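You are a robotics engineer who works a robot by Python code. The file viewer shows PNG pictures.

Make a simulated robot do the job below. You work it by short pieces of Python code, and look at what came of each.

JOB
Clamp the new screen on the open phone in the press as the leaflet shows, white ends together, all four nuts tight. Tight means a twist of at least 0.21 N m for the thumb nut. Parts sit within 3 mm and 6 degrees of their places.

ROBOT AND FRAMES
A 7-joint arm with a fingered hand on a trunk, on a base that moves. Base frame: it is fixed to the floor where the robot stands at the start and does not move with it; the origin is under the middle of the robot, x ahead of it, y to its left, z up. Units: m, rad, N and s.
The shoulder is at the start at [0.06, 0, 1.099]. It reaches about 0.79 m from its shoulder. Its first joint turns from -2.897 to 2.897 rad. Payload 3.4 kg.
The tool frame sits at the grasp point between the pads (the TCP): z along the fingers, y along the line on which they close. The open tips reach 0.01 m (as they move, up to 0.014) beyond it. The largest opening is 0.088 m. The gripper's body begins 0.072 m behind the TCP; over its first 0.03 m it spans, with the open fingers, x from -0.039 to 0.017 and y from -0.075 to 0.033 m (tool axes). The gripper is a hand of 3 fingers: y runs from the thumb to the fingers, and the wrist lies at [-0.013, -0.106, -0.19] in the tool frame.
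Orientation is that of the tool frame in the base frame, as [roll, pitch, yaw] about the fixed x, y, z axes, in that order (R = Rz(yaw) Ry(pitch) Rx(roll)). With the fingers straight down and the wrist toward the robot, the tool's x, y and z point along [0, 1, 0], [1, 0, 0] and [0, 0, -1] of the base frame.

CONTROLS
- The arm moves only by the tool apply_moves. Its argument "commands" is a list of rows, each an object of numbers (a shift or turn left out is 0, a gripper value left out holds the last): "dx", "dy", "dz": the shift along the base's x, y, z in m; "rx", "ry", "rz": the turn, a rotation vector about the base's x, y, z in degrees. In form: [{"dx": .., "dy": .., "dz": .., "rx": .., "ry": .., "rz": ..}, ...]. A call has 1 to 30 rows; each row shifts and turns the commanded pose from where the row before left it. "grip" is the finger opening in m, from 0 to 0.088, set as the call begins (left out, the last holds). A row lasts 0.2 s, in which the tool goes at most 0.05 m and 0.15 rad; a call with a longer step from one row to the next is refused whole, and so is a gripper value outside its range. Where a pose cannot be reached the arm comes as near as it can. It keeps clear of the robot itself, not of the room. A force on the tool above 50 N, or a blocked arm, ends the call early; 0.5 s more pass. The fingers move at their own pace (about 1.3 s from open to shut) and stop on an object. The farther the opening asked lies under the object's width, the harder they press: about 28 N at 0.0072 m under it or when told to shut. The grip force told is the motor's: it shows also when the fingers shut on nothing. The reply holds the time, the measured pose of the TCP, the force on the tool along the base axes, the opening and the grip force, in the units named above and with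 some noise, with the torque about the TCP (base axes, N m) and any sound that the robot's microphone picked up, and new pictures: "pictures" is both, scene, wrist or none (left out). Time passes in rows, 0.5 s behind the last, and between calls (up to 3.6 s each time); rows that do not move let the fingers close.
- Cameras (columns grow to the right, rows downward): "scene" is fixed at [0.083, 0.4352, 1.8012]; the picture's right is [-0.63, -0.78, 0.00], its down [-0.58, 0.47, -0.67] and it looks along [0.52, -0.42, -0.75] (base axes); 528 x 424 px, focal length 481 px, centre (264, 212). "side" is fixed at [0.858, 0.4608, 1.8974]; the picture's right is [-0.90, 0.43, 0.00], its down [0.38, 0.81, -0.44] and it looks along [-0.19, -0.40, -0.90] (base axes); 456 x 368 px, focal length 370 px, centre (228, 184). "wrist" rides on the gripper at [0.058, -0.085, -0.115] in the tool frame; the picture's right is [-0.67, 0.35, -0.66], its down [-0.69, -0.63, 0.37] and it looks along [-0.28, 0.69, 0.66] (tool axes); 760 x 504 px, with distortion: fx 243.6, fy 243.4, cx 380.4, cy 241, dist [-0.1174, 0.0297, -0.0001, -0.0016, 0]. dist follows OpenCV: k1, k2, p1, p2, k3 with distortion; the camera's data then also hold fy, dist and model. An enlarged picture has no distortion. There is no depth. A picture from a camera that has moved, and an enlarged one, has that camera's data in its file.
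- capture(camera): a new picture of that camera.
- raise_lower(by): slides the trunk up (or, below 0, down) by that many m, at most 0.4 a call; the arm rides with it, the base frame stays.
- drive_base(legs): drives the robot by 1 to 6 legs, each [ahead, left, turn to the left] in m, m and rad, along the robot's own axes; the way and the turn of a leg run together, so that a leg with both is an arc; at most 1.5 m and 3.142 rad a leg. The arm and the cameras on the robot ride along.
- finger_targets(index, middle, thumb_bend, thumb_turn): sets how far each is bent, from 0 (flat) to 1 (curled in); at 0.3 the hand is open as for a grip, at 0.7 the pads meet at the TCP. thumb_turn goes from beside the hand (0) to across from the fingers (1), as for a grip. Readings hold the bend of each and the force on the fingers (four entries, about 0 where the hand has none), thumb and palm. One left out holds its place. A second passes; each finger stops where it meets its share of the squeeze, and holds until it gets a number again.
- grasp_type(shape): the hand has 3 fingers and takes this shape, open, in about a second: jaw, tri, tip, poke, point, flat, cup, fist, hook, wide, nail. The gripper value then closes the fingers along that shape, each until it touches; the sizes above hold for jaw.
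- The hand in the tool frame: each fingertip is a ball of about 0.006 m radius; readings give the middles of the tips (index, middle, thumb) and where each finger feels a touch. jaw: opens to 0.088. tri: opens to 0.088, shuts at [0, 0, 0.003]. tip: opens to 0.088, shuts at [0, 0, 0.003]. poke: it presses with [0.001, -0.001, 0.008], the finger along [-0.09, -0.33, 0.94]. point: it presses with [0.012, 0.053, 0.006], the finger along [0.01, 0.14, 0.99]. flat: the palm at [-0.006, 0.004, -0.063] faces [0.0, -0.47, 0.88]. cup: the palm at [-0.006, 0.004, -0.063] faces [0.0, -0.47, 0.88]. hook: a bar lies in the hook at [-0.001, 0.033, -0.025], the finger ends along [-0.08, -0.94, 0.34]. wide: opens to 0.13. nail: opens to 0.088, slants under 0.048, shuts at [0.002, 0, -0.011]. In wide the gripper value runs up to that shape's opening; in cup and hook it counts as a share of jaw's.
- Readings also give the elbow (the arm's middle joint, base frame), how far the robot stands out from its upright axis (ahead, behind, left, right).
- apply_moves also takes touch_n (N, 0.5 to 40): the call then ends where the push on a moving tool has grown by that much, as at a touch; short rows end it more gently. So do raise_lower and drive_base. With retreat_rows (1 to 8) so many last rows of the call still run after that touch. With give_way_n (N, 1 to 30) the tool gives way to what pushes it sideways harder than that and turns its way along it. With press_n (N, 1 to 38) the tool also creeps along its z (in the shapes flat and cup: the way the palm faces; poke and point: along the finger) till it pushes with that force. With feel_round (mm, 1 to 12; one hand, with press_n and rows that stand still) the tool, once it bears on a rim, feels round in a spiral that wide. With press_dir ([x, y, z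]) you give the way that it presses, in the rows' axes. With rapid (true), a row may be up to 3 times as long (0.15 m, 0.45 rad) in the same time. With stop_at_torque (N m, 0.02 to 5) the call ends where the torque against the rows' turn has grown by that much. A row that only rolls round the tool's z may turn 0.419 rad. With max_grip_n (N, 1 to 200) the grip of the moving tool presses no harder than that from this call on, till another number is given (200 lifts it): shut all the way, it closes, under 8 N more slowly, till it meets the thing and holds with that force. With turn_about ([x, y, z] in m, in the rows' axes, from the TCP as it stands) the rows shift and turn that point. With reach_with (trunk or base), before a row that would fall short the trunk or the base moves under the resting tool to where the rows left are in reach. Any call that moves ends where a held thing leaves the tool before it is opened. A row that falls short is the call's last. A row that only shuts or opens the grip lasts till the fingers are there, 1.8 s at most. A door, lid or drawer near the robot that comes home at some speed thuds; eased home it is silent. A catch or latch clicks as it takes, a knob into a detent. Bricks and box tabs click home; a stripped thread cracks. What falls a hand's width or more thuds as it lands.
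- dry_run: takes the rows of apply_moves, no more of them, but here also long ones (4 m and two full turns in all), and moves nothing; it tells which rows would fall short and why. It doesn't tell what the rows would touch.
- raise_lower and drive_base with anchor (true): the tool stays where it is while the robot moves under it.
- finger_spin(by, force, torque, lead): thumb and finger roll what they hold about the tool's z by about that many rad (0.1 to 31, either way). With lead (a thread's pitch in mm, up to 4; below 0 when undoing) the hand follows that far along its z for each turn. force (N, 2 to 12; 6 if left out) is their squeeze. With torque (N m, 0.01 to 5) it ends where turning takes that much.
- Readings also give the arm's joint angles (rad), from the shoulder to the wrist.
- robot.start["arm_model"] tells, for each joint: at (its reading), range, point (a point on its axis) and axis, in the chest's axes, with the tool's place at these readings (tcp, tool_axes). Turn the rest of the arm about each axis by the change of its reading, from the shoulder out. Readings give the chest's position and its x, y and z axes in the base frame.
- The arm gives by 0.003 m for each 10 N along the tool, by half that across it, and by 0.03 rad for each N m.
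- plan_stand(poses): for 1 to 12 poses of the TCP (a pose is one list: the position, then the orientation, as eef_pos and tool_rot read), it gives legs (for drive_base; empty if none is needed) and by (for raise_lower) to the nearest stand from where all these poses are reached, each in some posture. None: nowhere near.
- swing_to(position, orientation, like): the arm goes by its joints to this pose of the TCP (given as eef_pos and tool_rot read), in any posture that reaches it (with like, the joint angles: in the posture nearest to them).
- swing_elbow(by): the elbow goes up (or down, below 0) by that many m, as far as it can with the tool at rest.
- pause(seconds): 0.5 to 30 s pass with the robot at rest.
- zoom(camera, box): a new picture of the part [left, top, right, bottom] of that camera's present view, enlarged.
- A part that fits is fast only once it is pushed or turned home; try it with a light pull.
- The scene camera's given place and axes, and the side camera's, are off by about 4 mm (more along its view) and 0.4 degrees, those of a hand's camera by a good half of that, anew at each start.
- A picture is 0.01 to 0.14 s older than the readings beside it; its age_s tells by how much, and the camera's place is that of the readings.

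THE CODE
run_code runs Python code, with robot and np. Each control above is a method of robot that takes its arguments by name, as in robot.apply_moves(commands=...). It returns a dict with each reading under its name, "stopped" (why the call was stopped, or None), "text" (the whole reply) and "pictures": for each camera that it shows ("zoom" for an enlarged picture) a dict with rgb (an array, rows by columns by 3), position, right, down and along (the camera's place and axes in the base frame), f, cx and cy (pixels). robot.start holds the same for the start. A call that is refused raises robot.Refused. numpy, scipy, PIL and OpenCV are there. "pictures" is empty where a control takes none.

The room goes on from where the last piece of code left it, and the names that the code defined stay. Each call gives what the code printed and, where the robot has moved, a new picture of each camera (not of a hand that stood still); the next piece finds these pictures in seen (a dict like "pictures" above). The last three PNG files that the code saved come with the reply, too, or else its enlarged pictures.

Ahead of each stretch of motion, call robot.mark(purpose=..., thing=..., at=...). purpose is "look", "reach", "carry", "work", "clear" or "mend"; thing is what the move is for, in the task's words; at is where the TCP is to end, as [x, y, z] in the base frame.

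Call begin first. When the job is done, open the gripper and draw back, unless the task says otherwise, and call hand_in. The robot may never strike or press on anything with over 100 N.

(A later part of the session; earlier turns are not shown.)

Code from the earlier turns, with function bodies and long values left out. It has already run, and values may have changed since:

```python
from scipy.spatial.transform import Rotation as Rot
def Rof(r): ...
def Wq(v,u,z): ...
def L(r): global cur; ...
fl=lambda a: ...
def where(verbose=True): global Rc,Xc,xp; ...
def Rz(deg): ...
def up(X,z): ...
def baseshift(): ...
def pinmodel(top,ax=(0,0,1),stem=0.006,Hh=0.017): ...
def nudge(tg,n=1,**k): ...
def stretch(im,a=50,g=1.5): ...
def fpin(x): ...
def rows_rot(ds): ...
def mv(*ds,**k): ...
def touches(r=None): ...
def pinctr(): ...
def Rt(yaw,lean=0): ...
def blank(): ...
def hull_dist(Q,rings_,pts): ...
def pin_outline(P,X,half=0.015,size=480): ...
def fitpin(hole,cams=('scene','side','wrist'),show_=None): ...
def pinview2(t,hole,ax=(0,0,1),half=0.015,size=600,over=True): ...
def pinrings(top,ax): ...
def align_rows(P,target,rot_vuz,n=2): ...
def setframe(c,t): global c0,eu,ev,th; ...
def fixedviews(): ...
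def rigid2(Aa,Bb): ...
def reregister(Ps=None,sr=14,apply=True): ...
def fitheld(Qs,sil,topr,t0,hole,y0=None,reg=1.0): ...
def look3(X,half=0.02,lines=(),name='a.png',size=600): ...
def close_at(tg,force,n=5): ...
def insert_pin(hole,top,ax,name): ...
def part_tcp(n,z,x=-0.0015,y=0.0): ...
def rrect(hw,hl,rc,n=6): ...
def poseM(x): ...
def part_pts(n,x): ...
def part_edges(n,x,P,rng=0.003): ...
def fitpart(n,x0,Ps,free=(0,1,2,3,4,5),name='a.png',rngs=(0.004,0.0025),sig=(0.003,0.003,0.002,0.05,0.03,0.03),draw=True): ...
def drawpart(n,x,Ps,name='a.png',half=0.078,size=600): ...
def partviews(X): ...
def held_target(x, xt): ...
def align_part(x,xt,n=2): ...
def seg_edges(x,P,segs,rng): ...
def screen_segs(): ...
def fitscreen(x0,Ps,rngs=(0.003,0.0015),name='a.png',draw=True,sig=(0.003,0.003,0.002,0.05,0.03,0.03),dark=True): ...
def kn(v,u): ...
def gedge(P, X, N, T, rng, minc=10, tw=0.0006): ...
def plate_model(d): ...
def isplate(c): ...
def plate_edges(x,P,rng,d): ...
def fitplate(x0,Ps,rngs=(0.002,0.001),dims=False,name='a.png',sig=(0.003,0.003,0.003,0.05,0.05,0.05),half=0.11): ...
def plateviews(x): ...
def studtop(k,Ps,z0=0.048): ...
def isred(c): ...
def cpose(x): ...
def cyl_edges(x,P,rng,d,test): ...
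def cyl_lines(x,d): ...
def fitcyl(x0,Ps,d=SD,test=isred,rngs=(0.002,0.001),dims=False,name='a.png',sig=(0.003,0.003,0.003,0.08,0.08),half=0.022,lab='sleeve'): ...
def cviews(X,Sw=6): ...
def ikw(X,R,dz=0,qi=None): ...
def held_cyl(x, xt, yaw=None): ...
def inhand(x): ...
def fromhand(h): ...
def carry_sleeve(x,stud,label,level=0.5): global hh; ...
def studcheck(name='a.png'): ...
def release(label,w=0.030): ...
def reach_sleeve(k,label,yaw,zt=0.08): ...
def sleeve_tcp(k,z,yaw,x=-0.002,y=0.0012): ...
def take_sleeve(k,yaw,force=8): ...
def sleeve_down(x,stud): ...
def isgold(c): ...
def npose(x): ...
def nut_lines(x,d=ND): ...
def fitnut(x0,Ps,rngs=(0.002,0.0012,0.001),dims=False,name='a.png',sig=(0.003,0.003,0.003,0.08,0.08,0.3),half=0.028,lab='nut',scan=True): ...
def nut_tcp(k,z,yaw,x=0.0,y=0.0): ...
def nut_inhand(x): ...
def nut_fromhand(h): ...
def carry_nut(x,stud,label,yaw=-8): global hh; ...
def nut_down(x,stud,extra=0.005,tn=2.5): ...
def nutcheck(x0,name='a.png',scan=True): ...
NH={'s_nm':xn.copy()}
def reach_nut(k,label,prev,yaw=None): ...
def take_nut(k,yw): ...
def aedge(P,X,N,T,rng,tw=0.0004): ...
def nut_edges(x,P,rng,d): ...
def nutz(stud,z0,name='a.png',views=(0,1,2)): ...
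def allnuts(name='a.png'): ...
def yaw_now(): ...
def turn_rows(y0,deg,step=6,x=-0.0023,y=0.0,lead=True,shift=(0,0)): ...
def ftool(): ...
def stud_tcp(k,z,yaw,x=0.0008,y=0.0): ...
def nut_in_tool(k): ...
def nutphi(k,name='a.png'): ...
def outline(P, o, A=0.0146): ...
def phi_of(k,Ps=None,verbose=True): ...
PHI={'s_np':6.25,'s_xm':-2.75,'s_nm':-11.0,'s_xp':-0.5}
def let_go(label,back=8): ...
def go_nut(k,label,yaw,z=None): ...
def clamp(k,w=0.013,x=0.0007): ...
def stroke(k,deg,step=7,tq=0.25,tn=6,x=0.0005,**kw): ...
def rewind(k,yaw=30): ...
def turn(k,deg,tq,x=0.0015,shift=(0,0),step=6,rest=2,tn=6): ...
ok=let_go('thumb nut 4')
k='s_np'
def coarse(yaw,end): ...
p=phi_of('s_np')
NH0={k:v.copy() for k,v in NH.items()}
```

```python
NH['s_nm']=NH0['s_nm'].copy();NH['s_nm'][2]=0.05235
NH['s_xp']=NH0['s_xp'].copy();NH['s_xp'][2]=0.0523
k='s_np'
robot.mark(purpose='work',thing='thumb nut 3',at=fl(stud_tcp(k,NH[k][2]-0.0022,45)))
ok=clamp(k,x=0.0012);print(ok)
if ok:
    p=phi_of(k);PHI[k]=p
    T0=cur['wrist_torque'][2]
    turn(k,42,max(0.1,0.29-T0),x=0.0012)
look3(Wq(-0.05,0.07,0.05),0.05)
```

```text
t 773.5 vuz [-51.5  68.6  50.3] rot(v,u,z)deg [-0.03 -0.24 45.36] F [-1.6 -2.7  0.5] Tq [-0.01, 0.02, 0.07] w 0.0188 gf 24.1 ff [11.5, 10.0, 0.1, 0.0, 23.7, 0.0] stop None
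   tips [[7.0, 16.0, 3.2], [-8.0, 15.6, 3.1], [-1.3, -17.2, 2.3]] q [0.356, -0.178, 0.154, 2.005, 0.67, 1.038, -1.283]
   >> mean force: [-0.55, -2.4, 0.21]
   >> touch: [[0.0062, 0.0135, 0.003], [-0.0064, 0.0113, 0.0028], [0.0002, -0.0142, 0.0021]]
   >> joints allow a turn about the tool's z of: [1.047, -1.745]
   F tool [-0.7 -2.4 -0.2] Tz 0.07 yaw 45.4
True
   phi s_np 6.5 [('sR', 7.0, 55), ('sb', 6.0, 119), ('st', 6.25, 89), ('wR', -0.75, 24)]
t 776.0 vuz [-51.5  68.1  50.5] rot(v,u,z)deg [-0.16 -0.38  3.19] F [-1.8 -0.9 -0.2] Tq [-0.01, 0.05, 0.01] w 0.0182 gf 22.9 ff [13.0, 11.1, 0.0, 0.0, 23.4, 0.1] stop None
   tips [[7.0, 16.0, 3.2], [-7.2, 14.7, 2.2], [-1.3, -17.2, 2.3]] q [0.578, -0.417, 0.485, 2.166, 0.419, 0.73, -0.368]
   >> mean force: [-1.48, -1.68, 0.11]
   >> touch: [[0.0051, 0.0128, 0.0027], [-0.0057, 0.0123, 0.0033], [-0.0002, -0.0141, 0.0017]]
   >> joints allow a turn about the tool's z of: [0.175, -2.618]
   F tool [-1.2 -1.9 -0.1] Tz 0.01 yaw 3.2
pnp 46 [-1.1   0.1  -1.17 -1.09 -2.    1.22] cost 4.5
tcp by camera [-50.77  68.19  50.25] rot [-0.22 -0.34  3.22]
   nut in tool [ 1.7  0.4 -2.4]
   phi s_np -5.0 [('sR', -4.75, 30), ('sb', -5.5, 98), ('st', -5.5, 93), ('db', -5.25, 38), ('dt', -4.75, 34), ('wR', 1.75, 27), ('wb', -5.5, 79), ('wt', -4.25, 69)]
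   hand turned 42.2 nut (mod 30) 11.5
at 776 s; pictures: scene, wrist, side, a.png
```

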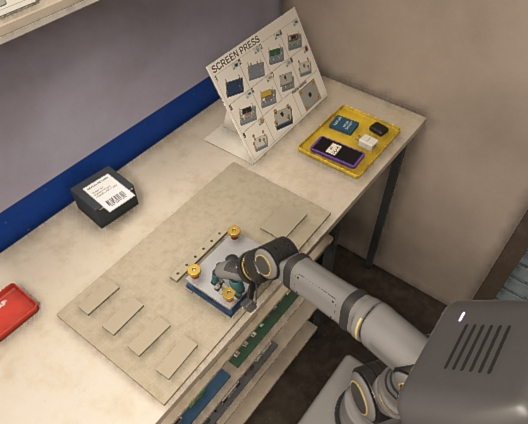

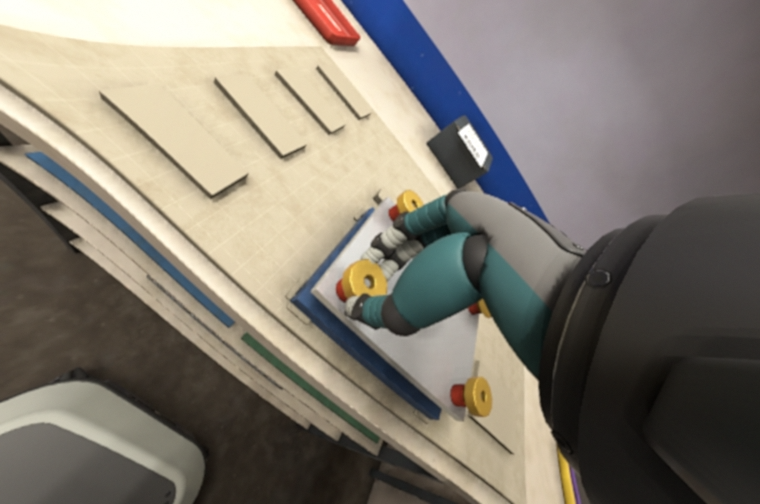

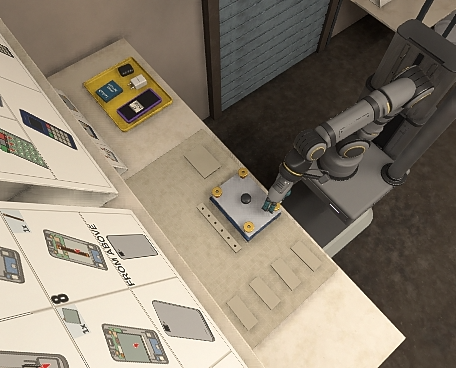

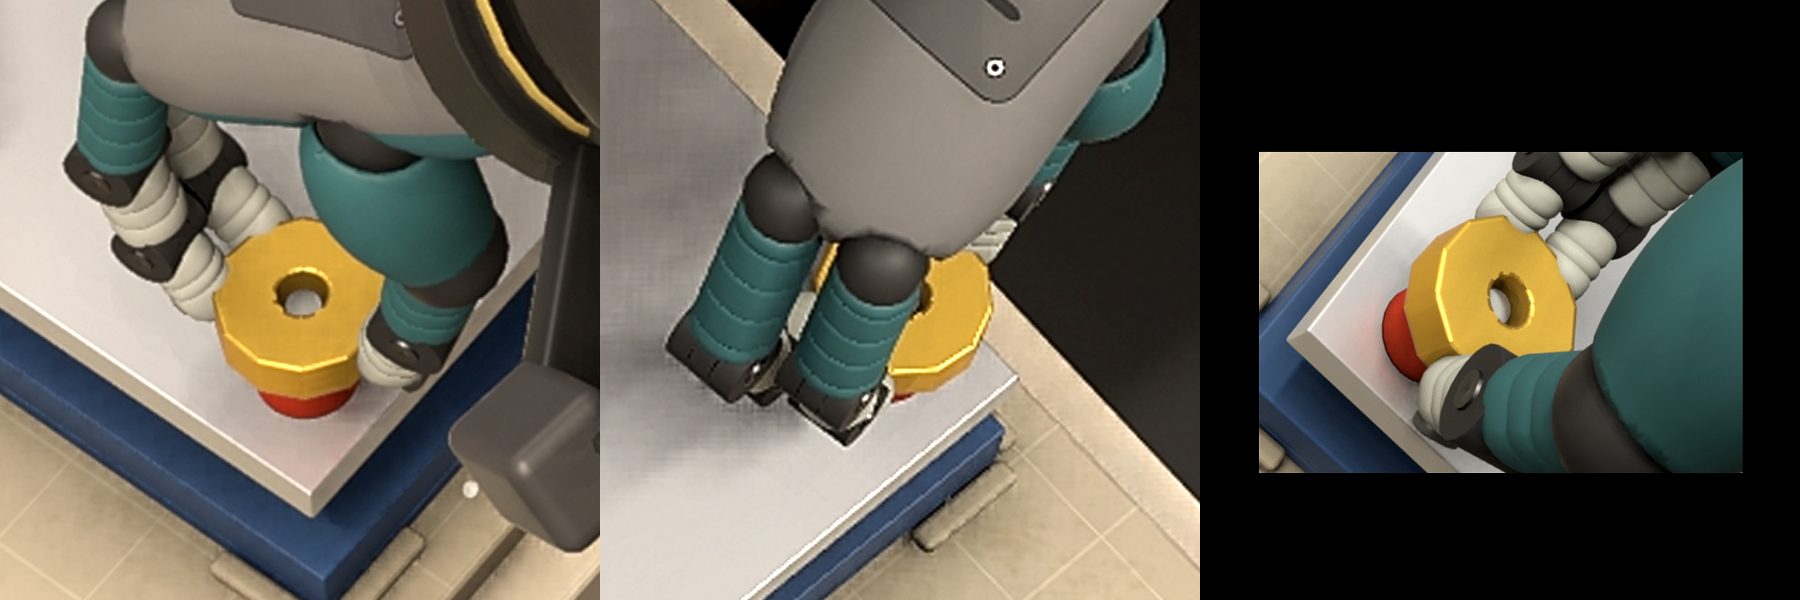

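```python
k='s_np';NH[k][2]=0.0525
print(robot.dry_run(commands=[{'rz':8.0}]*11)['text'])
ok=rewind(k,yaw=88);print(ok)
if ok:
    ok=clamp(k,x=0.0012);print(ok)
if ok:
    p=phi_of(k);print((PHI[k]-p)%30);PHI[k]=p
    T0=cur['wrist_torque'][2]
    turn(k,49,max(0.1,0.29-T0),x=0.0012,step=7)
look3(Wq(-0.05,0.07,0.05),0.05)
```

```text
every row is in reach
fingertips at the last pose, as now bent (base frame): [[0.545, 0.157, 0.922], [0.559, 0.16, 0.922], [0.562, 0.128, 0.922]]
t 780.0 vuz [-50.6  71.4  50. ] rot(v,u,z)deg [-0.33  0.44 88.11] F [ 0.5 -0.8 -0.3] Tq [0.02, -0.02, 0.0] w 0.0373 gf 0.1 ff [0.0, 0.0, 0.1, 0.0, 0.0, 0.0] stop None
   tips [[7.0, 25.8, 2.0], [-7.4, 25.2, 2.8], [0.1, -24.3, 3.3]] q [0.309, 0.12, 0.127, 1.679, 0.614, 1.489, -1.84]
   >> joints allow a turn about the tool's z of: [1.745, -1.047]
pnp 15 [ 0.06 -1.99 -1.15  1.45 -1.73 -0.52] cost 3.5
tcp by camera [-49.21  70.8   50.13] rot [-0.4   0.3  88.17]
   nut in tool [ 1.3 -0.9 -2.4]
True
t 781.6 vuz [-49.8  68.3  49.9] rot(v,u,z)deg [-0.02  0.56 87.94] F [ 1.  -3.3 -0.8] Tq [-0.01, 0.0, 0.02] w 0.0203 gf 28.1 ff [12.2, 9.9, 0.1, 0.1, 25.3, 0.0] stop None
   tips [[7.0, 16.2, 3.6], [-9.2, 14.7, 1.8], [-1.0, -16.6, 1.6]] q [0.312, 0.12, 0.124, 1.681, 0.614, 1.491, -1.841]
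   >> mean force: [1.83, -3.69, 0.13]
   >> touch: [[0.0064, 0.0137, 0.003], [-0.0074, 0.0117, 0.0009], [0.0004, -0.0145, 0.0011]]
   >> joints allow a turn about the tool's z of: [1.745, -1.047]
   F tool [-1.  -4.  -0.1] Tz 0.02 yaw 87.9
True
   phi s_np -7.0 [('sR', -7.5, 22), ('sb', -5.5, 53), ('db', -7.5, 45), ('dt', -6.0, 44), ('wR', -13.0, 15), ('wb', -7.75, 87), ('wt', -7.75, 53)]
2.0
t 784.2 vuz [-49.8  68.   50.1] rot(v,u,z)deg [-0.04  0.46 39.23] F [ 1.7 -4.9  0.5] Tq [0.03, 0.01, 0.1] w 0.0194 gf 24.6 ff [12.7, 9.4, 0.0, 0.0, 22.7, 0.1] stop None
   tips [[7.0, 16.2, 3.6], [-7.8, 15.1, 1.8], [-0.6, -17.0, 2.4]] q [0.326, -0.209, 0.143, 2.03, 0.63, 0.981, -1.155]
   >> mean force: [0.8, -3.17, 0.0]
   >> touch: [[0.0058, 0.0136, 0.0033], [-0.007, 0.0124, 0.0016], [0.0015, -0.0136, 0.0026]]
   >> joints allow a turn about the tool's z of: [0.873, -1.92]
   F tool [-2.5 -2.1  0. ] Tz 0.1 yaw 39.2
pnp 44 [-0.76 -1.96 -0.38  0.37 -2.15 -0.64] cost 10.3
tcp by camera [-49.97  67.82  50.19] rot [-0.14  0.33 39.34]
   nut in tool [ 2.   0.9 -2.3]
   phi s_np 3.5 [('sR', 4.0, 90), ('sb', 2.75, 124), ('st', 2.75, 93), ('wR', -7.5, 24), ('wb', 4.25, 83), ('wt', 4.5, 76)]
   hand turned 48.7 nut (mod 30) 19.5
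at 784 s; pictures: scene, wrist, side, a.png
```

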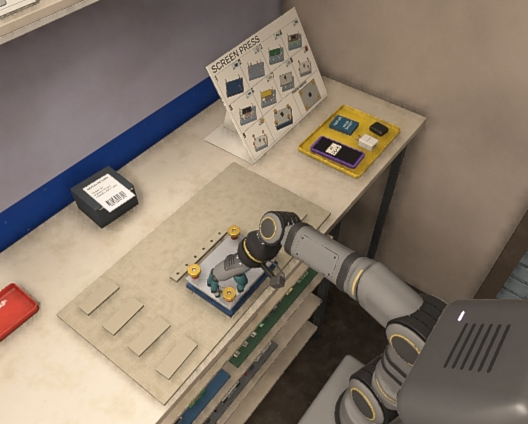

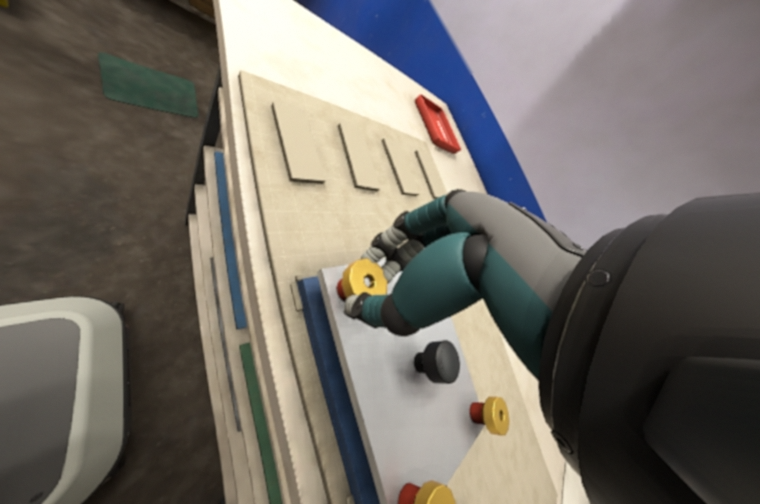

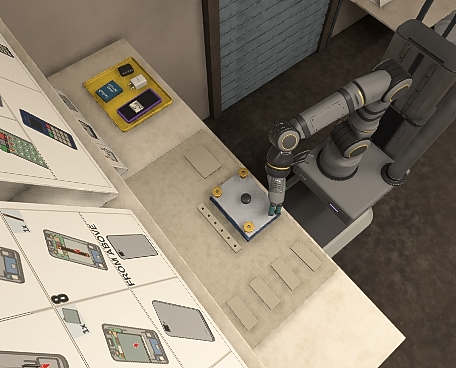

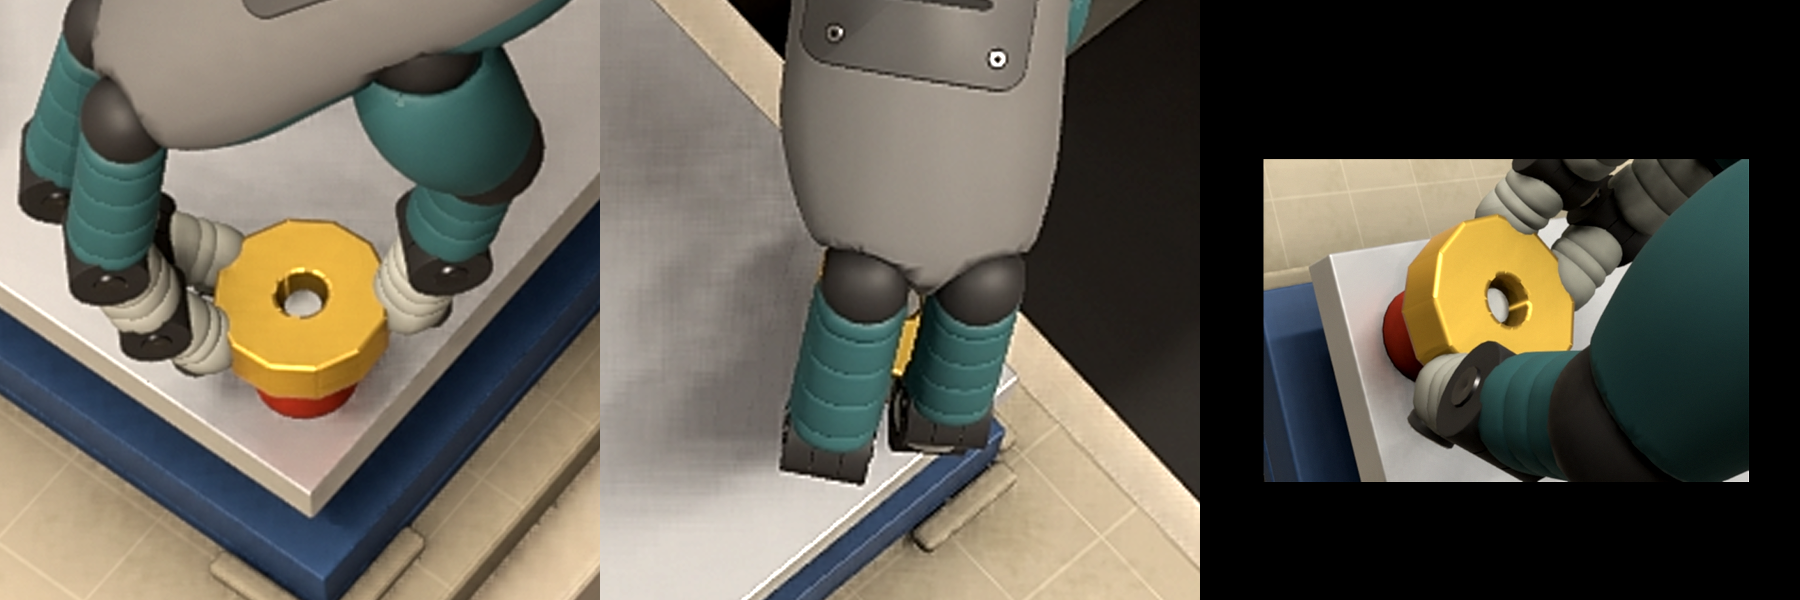

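```python
turn('s_np',40,0.19,x=0.0012,step=6.7,shift=(-0.0004,-0.0003))
look3(Wq(-0.05,0.07,0.05),0.05)
```

```text
t 786.0 vuz [-51.4  68.4  48.9] rot(v,u,z)deg [ 0.06  0.15 -0.59] F [ 0.8 -1.8 -0.6] Tq [-0.02, -0.04, 0.18] w 0.0194 gf 24.6 ff [14.3, 9.7, 0.0, 0.0, 22.8, 0.0] stop None
   tips [[7.0, 16.2, 3.6], [-6.7, 16.1, 3.3], [-1.4, -16.5, 1.6]] q [0.572, -0.424, 0.499, 2.164, 0.353, 0.73, -0.243]
   >> mean force: [1.56, -2.42, 0.44]
   >> touch: [[0.0054, 0.014, 0.0024], [-0.0061, 0.0124, 0.0024], [0.0004, -0.014, 0.0022]]
   >> joints allow a turn about the tool's z of: [0.175, -2.618]
   F tool [-2.7  0.9 -0.4] Tz 0.18 yaw -0.6
pnp 44 [-1.49  0.26  0.21 -0.45 -1.68 -1.47] cost 4.1
tcp by camera [-51.68  68.07  50.22] rot [-0.09  0.17 -0.61]
   nut in tool [ 1.9  1.2 -2.3]
   phi s_np 0.5 [('sR', 0.5, 28), ('sb', -1.0, 88), ('st', 0.0, 97), ('db', 0.25, 24), ('dt', 0.25, 50), ('wR', 0.75, 37), ('wb', 0.25, 90), ('wt', 1.0, 92)]
   hand turned 39.8 nut (mod 30) 3.0
at 786 s; pictures: scene, wrist, side, a.png
```

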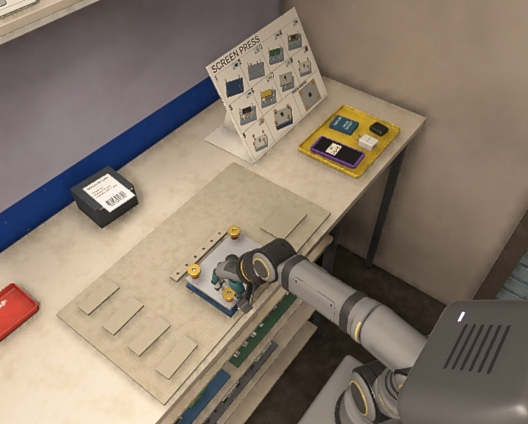

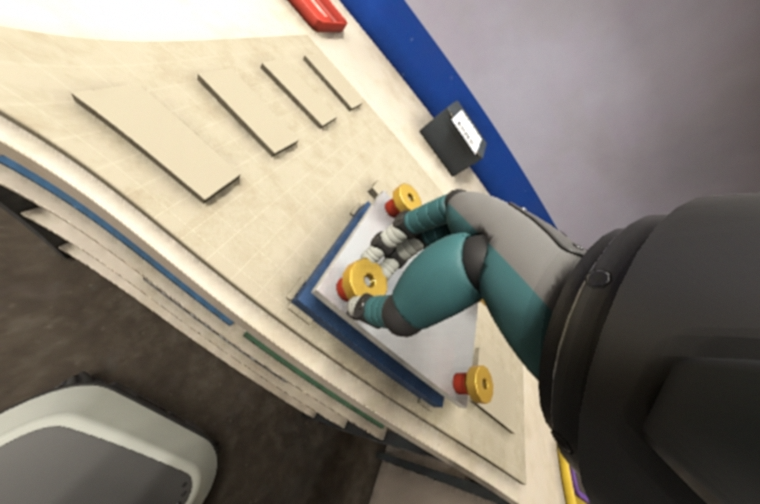

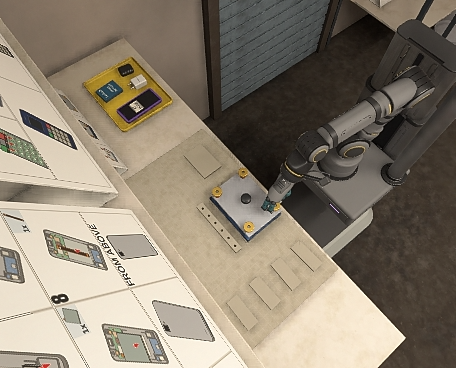

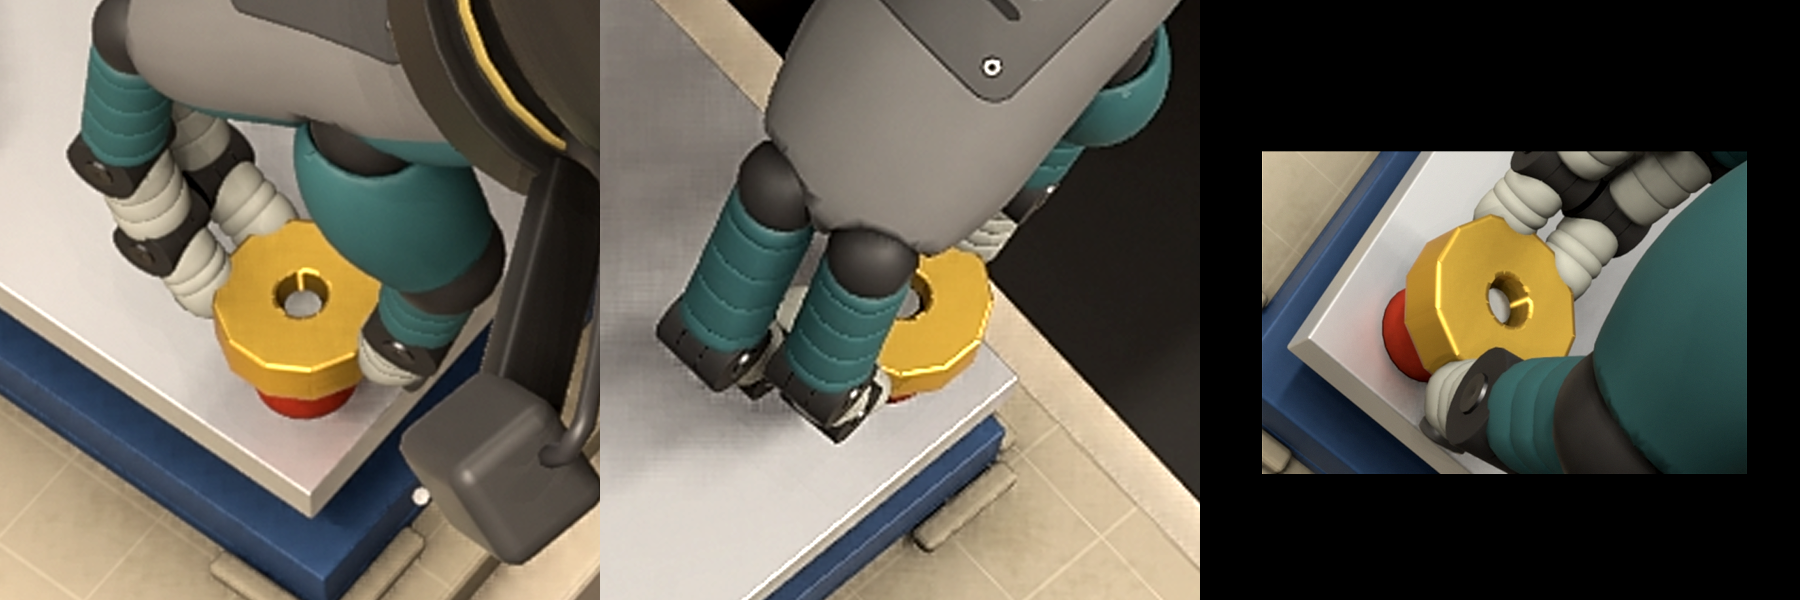

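```python
k='s_np';NH[k][2]=0.0523
ok=rewind(k,yaw=72);print(ok)
if ok:
    ok=clamp(k,x=0.0016);print(ok)
if ok:
    p=phi_of(k);print((PHI[k]-p)%30);PHI[k]=p
    T0=cur['wrist_torque'][2]
    turn(k,36,max(0.1,0.30-T0),x=0.0016,step=6)
look3(Wq(-0.05,0.07,0.05),0.05)
```

```text
t 789.6 vuz [-49.4  69.7  49.3] rot(v,u,z)deg [-0.04  0.16 71.83] F [ 0.4  0.4 -0.8] Tq [-0.03, -0.02, 0.03] w 0.0378 gf 0.1 ff [0.0, 0.1, 0.1, 0.0, 0.0, 0.0] stop None
   tips [[6.8, 24.1, 2.8], [-7.2, 24.5, 3.3], [-0.5, -25.4, 1.6]] q [0.284, 0.012, 0.073, 1.805, 0.663, 1.326, -1.655]
   >> joints allow a turn about the tool's z of: [1.571, -1.396]
pnp 22 [ 0.76 -0.58 -0.76 -0.02 -3.05 -5.53] cost 5.9
tcp by camera [-48.3   69.11  50.34] rot [-0.31  0.04 71.62]
   nut in tool [ 2.3  0.1 -2. ]
True
t 791.6 vuz [-49.2  67.9  51.4] rot(v,u,z)deg [ 0.02  0.29 71.54] F [-0.3 -3.3  0. ] Tq [0.0, -0.03, -0.09] w 0.0188 gf 23.8 ff [11.6, 11.9, 0.1, 0.0, 24.4, 0.0] stop None
   tips [[9.0, 16.1, 3.1], [-7.1, 15.1, 2.7], [0.3, -16.7, 2.4]] q [0.284, 0.01, 0.073, 1.808, 0.663, 1.323, -1.651]
   >> mean force: [0.47, -3.78, 0.1]
   >> touch: [[0.0071, 0.0142, 0.0024], [-0.0048, 0.0131, 0.0031], [0.0001, -0.014, 0.0022]]
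   >> joints allow a turn about the tool's z of: [1.571, -1.396]
   F tool [-0.7 -3.7 -0.1] Tz -0.09 yaw 71.5
True
   phi s_np 1.25 [('sR', 1.5, 93), ('sb', 1.25, 78), ('st', 0.75, 58), ('db', 1.75, 35), ('dt', 0.75, 28), ('wR', -9.25, 20)]
29.25
t 793.8 vuz [-50.3  69.2  50.3] rot(v,u,z)deg [ 0.08  0.12 35.85] F [ 1.5 -2.6 -0.4] Tq [0.01, -0.01, 0.23] w 0.0184 gf 22.4 ff [13.1, 7.6, 0.0, 0.1, 22.5, 0.0] stop None
   tips [[8.1, 15.2, 3.3], [-7.0, 15.6, 0.9], [-5.3, -16.1, 2.3]] q [0.3, -0.23, 0.127, 2.053, 0.614, 0.939, -1.091]
   >> mean force: [1.61, -2.05, -0.06]
   >> touch: [[0.007, 0.0129, 0.0037], [-0.0061, 0.0125, 0.0025], [-0.0034, -0.0136, 0.0022]]
   >> joints allow a turn about the tool's z of: [0.873, -1.92]
   F tool [-2.5 -0.6  0.1] Tz 0.23 yaw 35.8
pnp 50 [-0.88 -1.18 -0.3   1.08 -2.38  1.39] cost 12.2
tcp by camera [-49.68  68.1   49.77] rot [-0.07  0.03 35.88]
   nut in tool [ 2.   0.4 -2.5]
   phi s_np -8.75 [('sR', -8.5, 41), ('sb', -9.75, 111), ('st', -9.5, 77), ('wR', -4.0, 18), ('wb', -8.5, 101), ('wt', -8.25, 66)]
   hand turned 35.7 nut (mod 30) 10.0
at 794 s; pictures: scene, wrist, side, a.png
```

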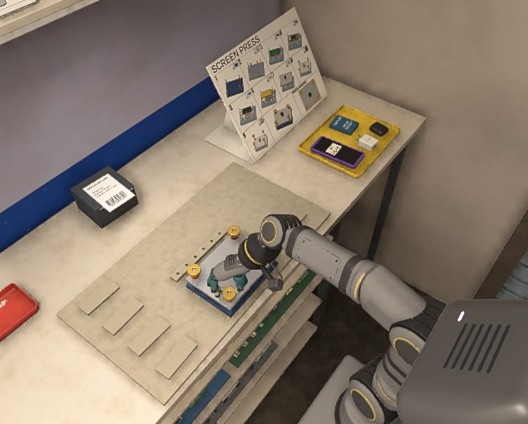

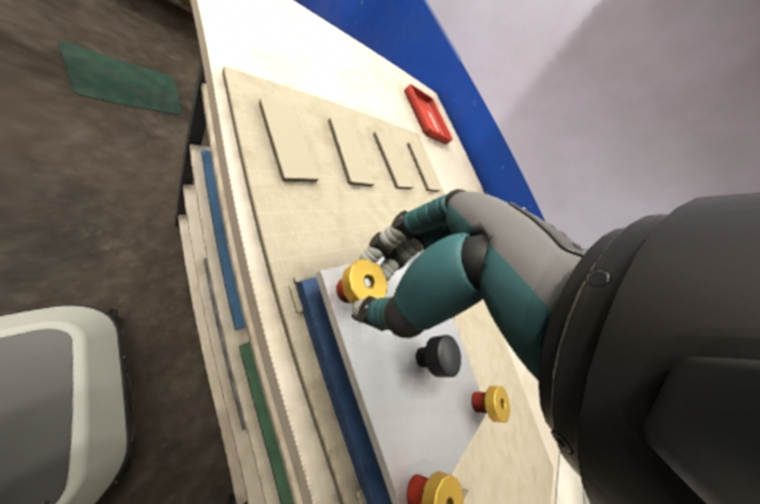

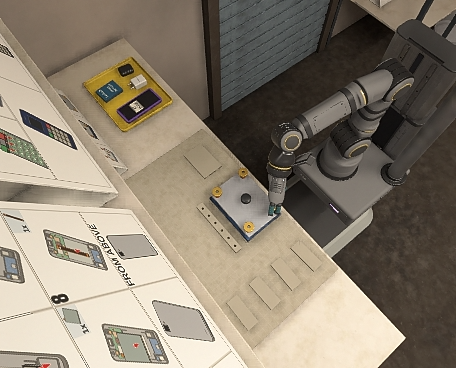

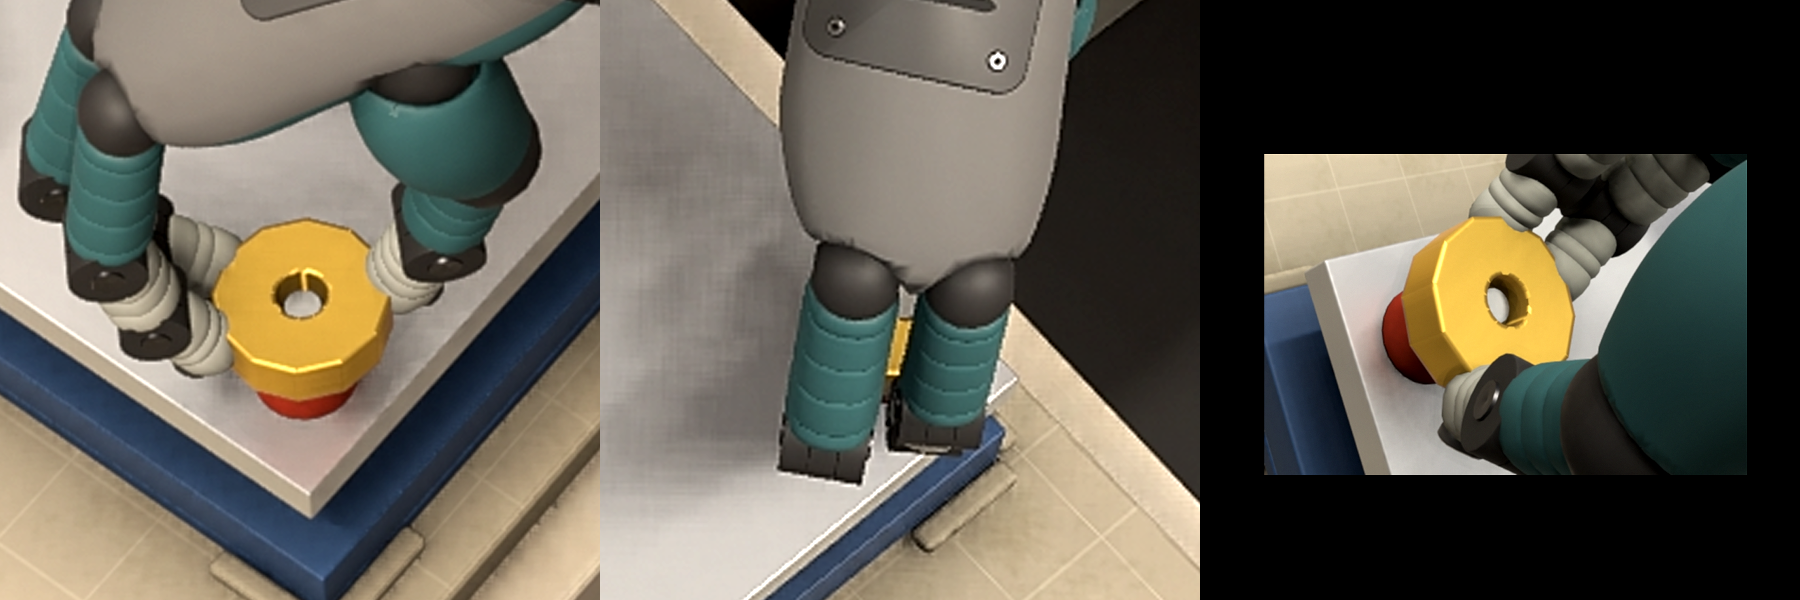

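```python
turn('s_np',25,0.09,x=0.0018,step=5,shift=(-0.0002,0.0))
look3(Wq(-0.05,0.07,0.05),0.05)
```

```text
t 795.7 vuz [-50.8  66.4  49.6] rot(v,u,z)deg [-0.1  -0.16 12.18] F [ 1.2 -3.3  0.2] Tq [0.01, 0.03, 0.3] w 0.0191 gf 23.0 ff [14.7, 6.8, 0.0, 0.0, 22.7, 0.1] stop stopped in row 6: the torque grew by the amount asked; the commanded pose is now the measured one
   tips [[5.9, 17.4, 2.8], [-7.0, 15.6, 0.9], [-0.5, -17.3, 1.7]] q [0.438, -0.363, 0.33, 2.152, 0.459, 0.754, -0.571]
   >> touch: [[0.0062, 0.0135, 0.0025], [-0.0075, 0.0115, 0.0023], [0.001, -0.0135, 0.0022]]
   >> joints allow a turn about the tool's z of: [0.524, -2.443]
   >> stopped in row 6: the torque grew by the amount asked; the commanded pose is now the measured one
   F tool [-3.5  0.5 -0.2] Tz 0.3 yaw 12.2
pnp 52 [-0.11  0.68 -0.45 -1.45 -1.28 -1.14] cost 13.3
tcp by camera [-50.71  66.39  49.89] rot [-0.24 -0.22 12.16]
   nut in tool [ 3.4  1.  -2.4]
   phi s_np -6.0 [('sR', -5.25, 93), ('sb', -6.5, 114), ('st', -6.25, 95), ('dR', 9.75, 10), ('db', -4.25, 29), ('dt', -7.75, 39), ('wR', -11.25, 32), ('wb', -5.75, 95), ('wt', -5.25, 56)]
   hand turned 23.7 nut (mod 30) 27.25
at 796 s; pictures: scene, wrist, side, a.png
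```

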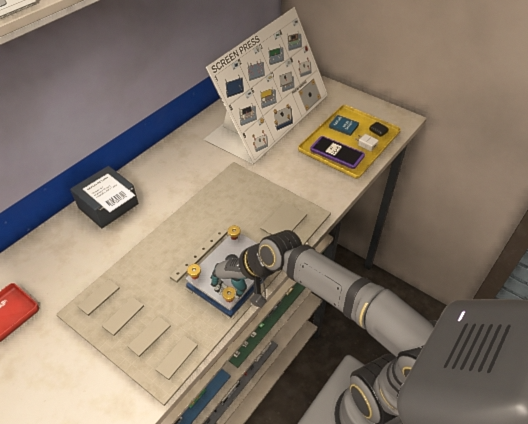

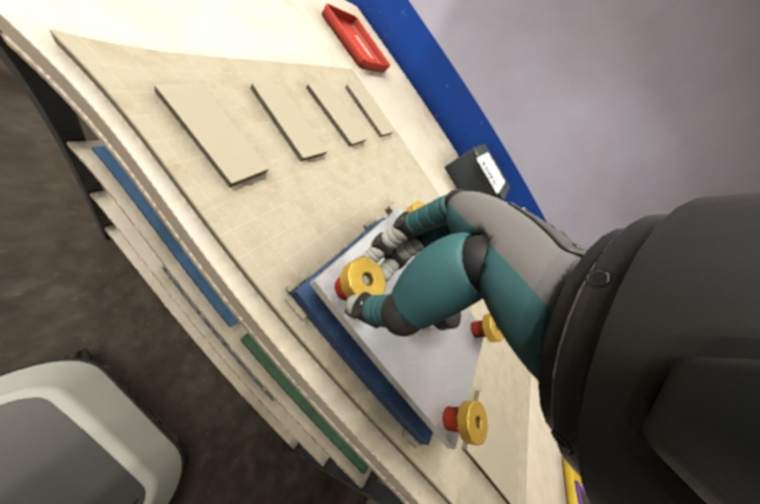

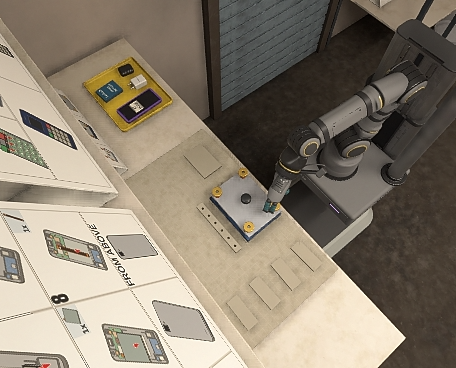

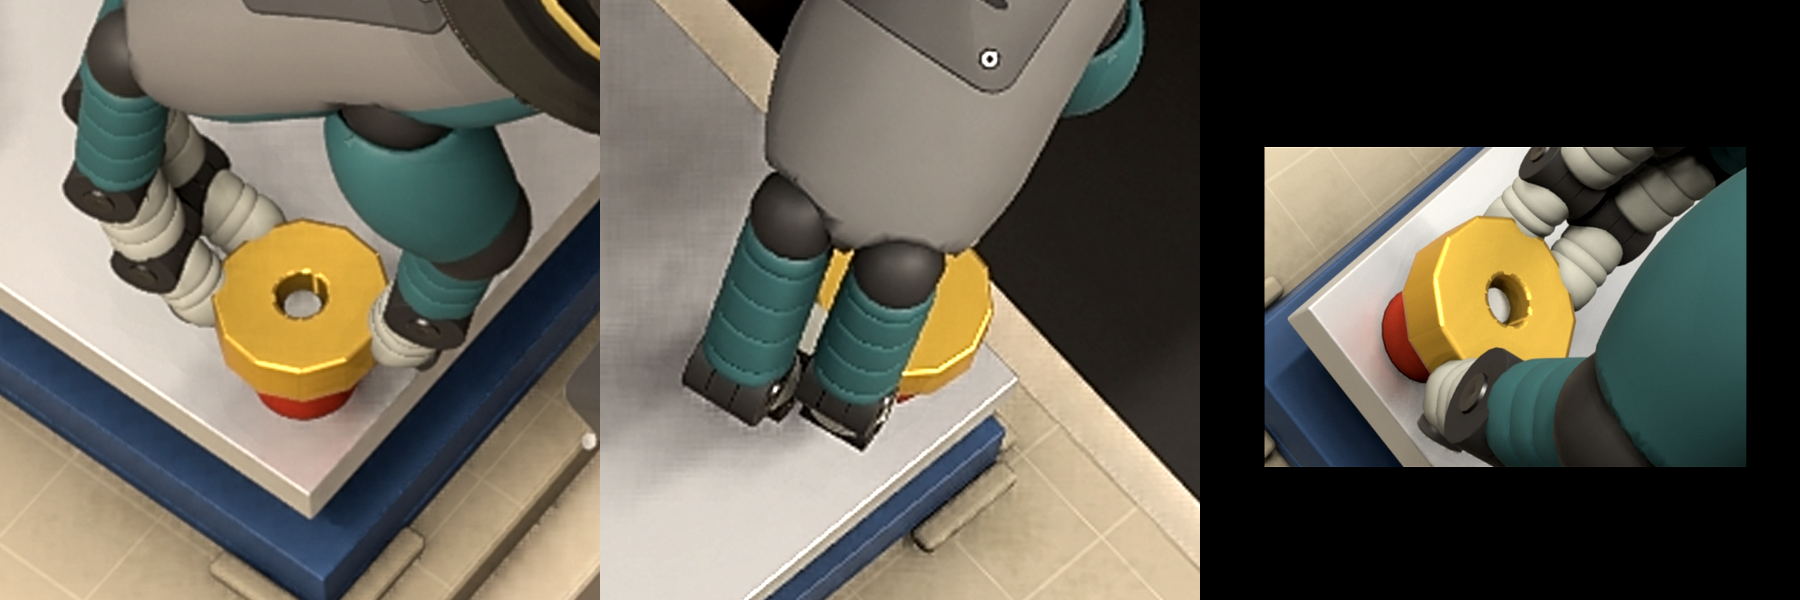

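```python
ok=let_go('thumb nut 3');print(ok)
if ok:
    p=phi_of('s_np');PHI['s_np']=p;NH['s_np'][2]=0.0522
    go_nut('s_nm','thumb nut 1',25)
    p=phi_of('s_nm');print(PHI['s_nm']);PHI['s_nm']=p
look3(Wq(-0.05,-0.07,0.05),0.05)
```

```text
t 796.8 vuz [-51.1  66.5  50.4] rot(v,u,z)deg [-0.13 -0.29 19.63] F [ 0.4  0.3 -0.6] Tq [-0.03, 0.01, 0.01] w 0.0382 gf 0.1 ff [0.0, 0.0, 0.0, 0.0, 0.0, 0.1] stop None
   tips [[6.3, 25.8, 4.1], [-7.5, 25.4, 3.4], [0.0, -26.3, 2.7]] q [0.384, -0.328, 0.253, 2.133, 0.52, 0.796, -0.752]
   >> joints allow a turn about the tool's z of: [0.698, -2.269]
pnp 58 [-0.99 -0.41 -0.49  0.5  -1.91  0.94] cost 20.3
tcp by camera [-51.09  67.23  49.68] rot [-0.35 -0.26 19.69]
True
   phi s_np -5.0 [('sR', -4.5, 52), ('sb', -5.5, 117), ('st', -5.0, 96), ('wR', -5.5, 105), ('wb', -4.5, 127), ('wt', -4.5, 60)]
t 799.5 vuz [-50.1 -71.4  50.2] rot(v,u,z)deg [ 0.12  0.24 25.08] F [-0.3 -0.7 -0.4] Tq [0.02, -0.01, 0.03] w 0.0392 gf 0.0 ff [0.0, 0.0, 0.1, 0.0, 0.1, 0.0] stop None
   tips [[8.0, 24.9, 1.5], [-6.4, 25.0, 3.2], [0.0, -26.3, 2.7]] q [0.466, -0.093, -0.082, 1.918, 0.623, 1.035, -1.258]
   >> joints allow a turn about the tool's z of: [2.967, -1.571]
pnp 37 [ 0.65 -0.74 -0.66 -0.97 -2.67 -1.46] cost 6.9
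tcp by camera [-49.54 -71.65  50.82] rot [-0.03  0.13 25.17]
   nut in tool [ 1.9 -0.2 -1.5]
   phi s_nm 6.25 [('sR', 1.75, 32), ('sb', 6.75, 115), ('st', 5.75, 97), ('dR', 5.25, 37), ('db', 5.5, 41), ('dt', 5.5, 43), ('wR', 3.25, 100), ('wb', 7.25, 106), ('wt', 7.75, 54)]
5.75
at 799 s; pictures: scene, wrist, side, a.png
```

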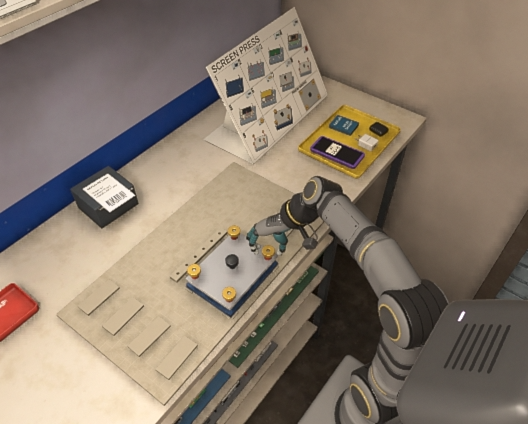

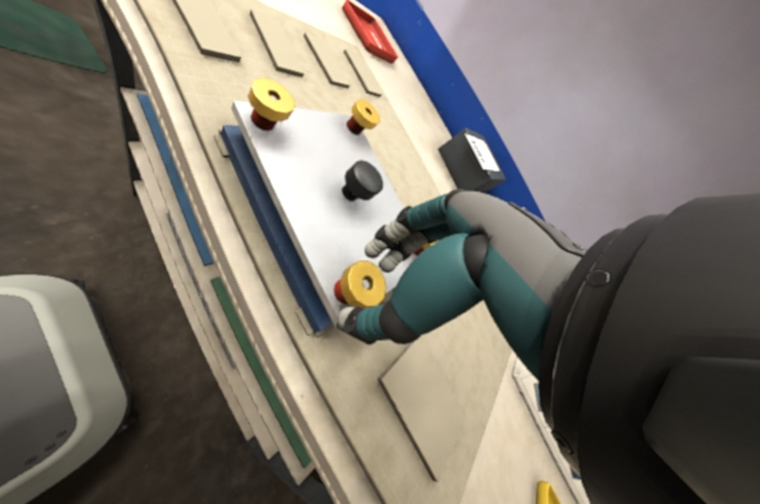

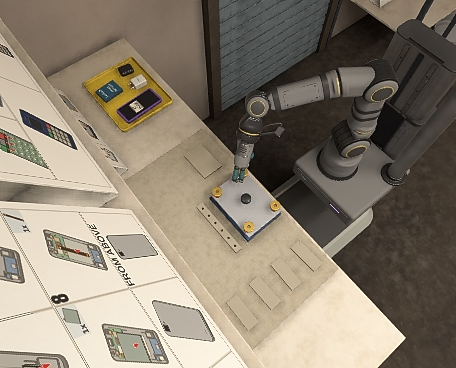

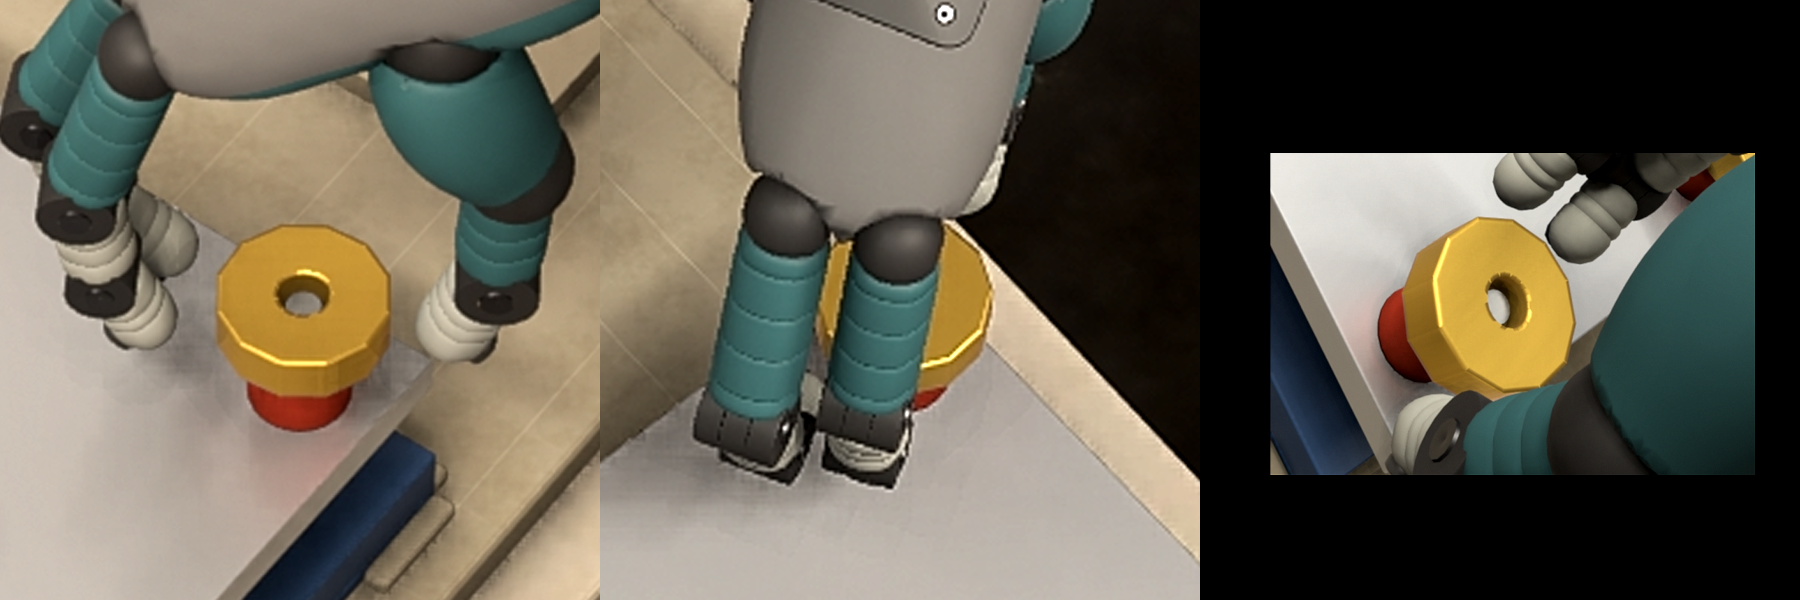

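```python
k='s_nm'
robot.mark(purpose='work',thing='thumb nut 1',at=fl(stud_tcp(k,NH[k][2]-0.0022,25)))
ok=clamp(k,x=0.0014);print(ok)
if ok:
    p=phi_of(k);PHI[k]=p
    T0=cur['wrist_torque'][2]
    turn(k,30,max(0.1,0.33-T0),x=0.0014)
look3(Wq(-0.05,-0.07,0.05),0.05)
```

```text
t 801.6 vuz [-50.4 -70.9  49.9] rot(v,u,z)deg [ 0.15  0.13 25.08] F [-1.8 -1.9  0.6] Tq [0.03, 0.02, 0.03] w 0.0195 gf 26.2 ff [12.9, 9.5, 0.1, 0.0, 24.4, 0.0] stop None
   tips [[6.2, 16.3, 2.8], [-7.7, 15.5, 2.4], [-2.8, -17.3, 2.3]] q [0.466, -0.096, -0.082, 1.923, 0.623, 1.033, -1.258]
   >> mean force: [-1.59, -2.82, 0.33]
   >> touch: [[0.0059, 0.0128, 0.0027], [-0.0074, 0.0117, 0.002], [-0.0011, -0.014, 0.0021]]
   >> joints allow a turn about the tool's z of: [2.967, -1.745]
   F tool [-1.2 -3.  -0.3] Tz 0.03 yaw 25.1
True
   phi s_nm 6.0 [('sR', 5.5, 39), ('sb', 7.0, 99), ('st', 5.75, 85), ('dR', 5.5, 27), ('db', 5.5, 14), ('dt', 5.75, 35), ('wR', 14.75, 24)]
t 803.3 vuz [-50.4 -69.1  50.9] rot(v,u,z)deg [ 0.23 -0.2   1.7 ] F [ 0.5 -0.   0.1] Tq [0.05, -0.03, 0.34] w 0.0182 gf 24.1 ff [14.9, 10.7, 0.1, 0.0, 26.5, 0.0] stop stopped in row 5: the torque grew by the amount asked; the commanded pose is now the measured one
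   tips [[7.7, 14.9, 3.3], [-8.5, 16.1, 3.1], [-7.9, -17.3, 1.2]] q [0.485, -0.229, 0.021, 2.054, 0.449, 0.785, -0.749]
   >> touch: [[0.0057, 0.0126, 0.0031], [-0.0071, 0.0132, 0.0036], [-0.0062, -0.0143, 0.0019]]
   >> joints allow a turn about the tool's z of: [2.618, -2.094]
   >> stopped in row 5: the torque grew by the amount asked; the commanded pose is now the measured one
   F tool [-0.   0.5 -0.1] Tz 0.34 yaw 1.7
pnp 31 [-0.95  0.49 -0.43 -1.9  -2.23 -4.05] cost 4.8
tcp by camera [-50.82 -69.9   49.97] rot [ 0.09 -0.2   1.5 ]
   nut in tool [-0.2  0.3 -2.4]
   phi s_nm 5.5 [('sR', 5.5, 50), ('sb', 6.0, 100), ('st', 5.0, 102), ('dR', 5.25, 17), ('db', 5.25, 52), ('dt', 5.5, 55), ('wR', 4.0, 77), ('wb', 6.25, 119), ('wt', 6.75, 93)]
   hand turned 23.4 nut (mod 30) 0.5
at 803 s; pictures: scene, wrist, side, a.png
```

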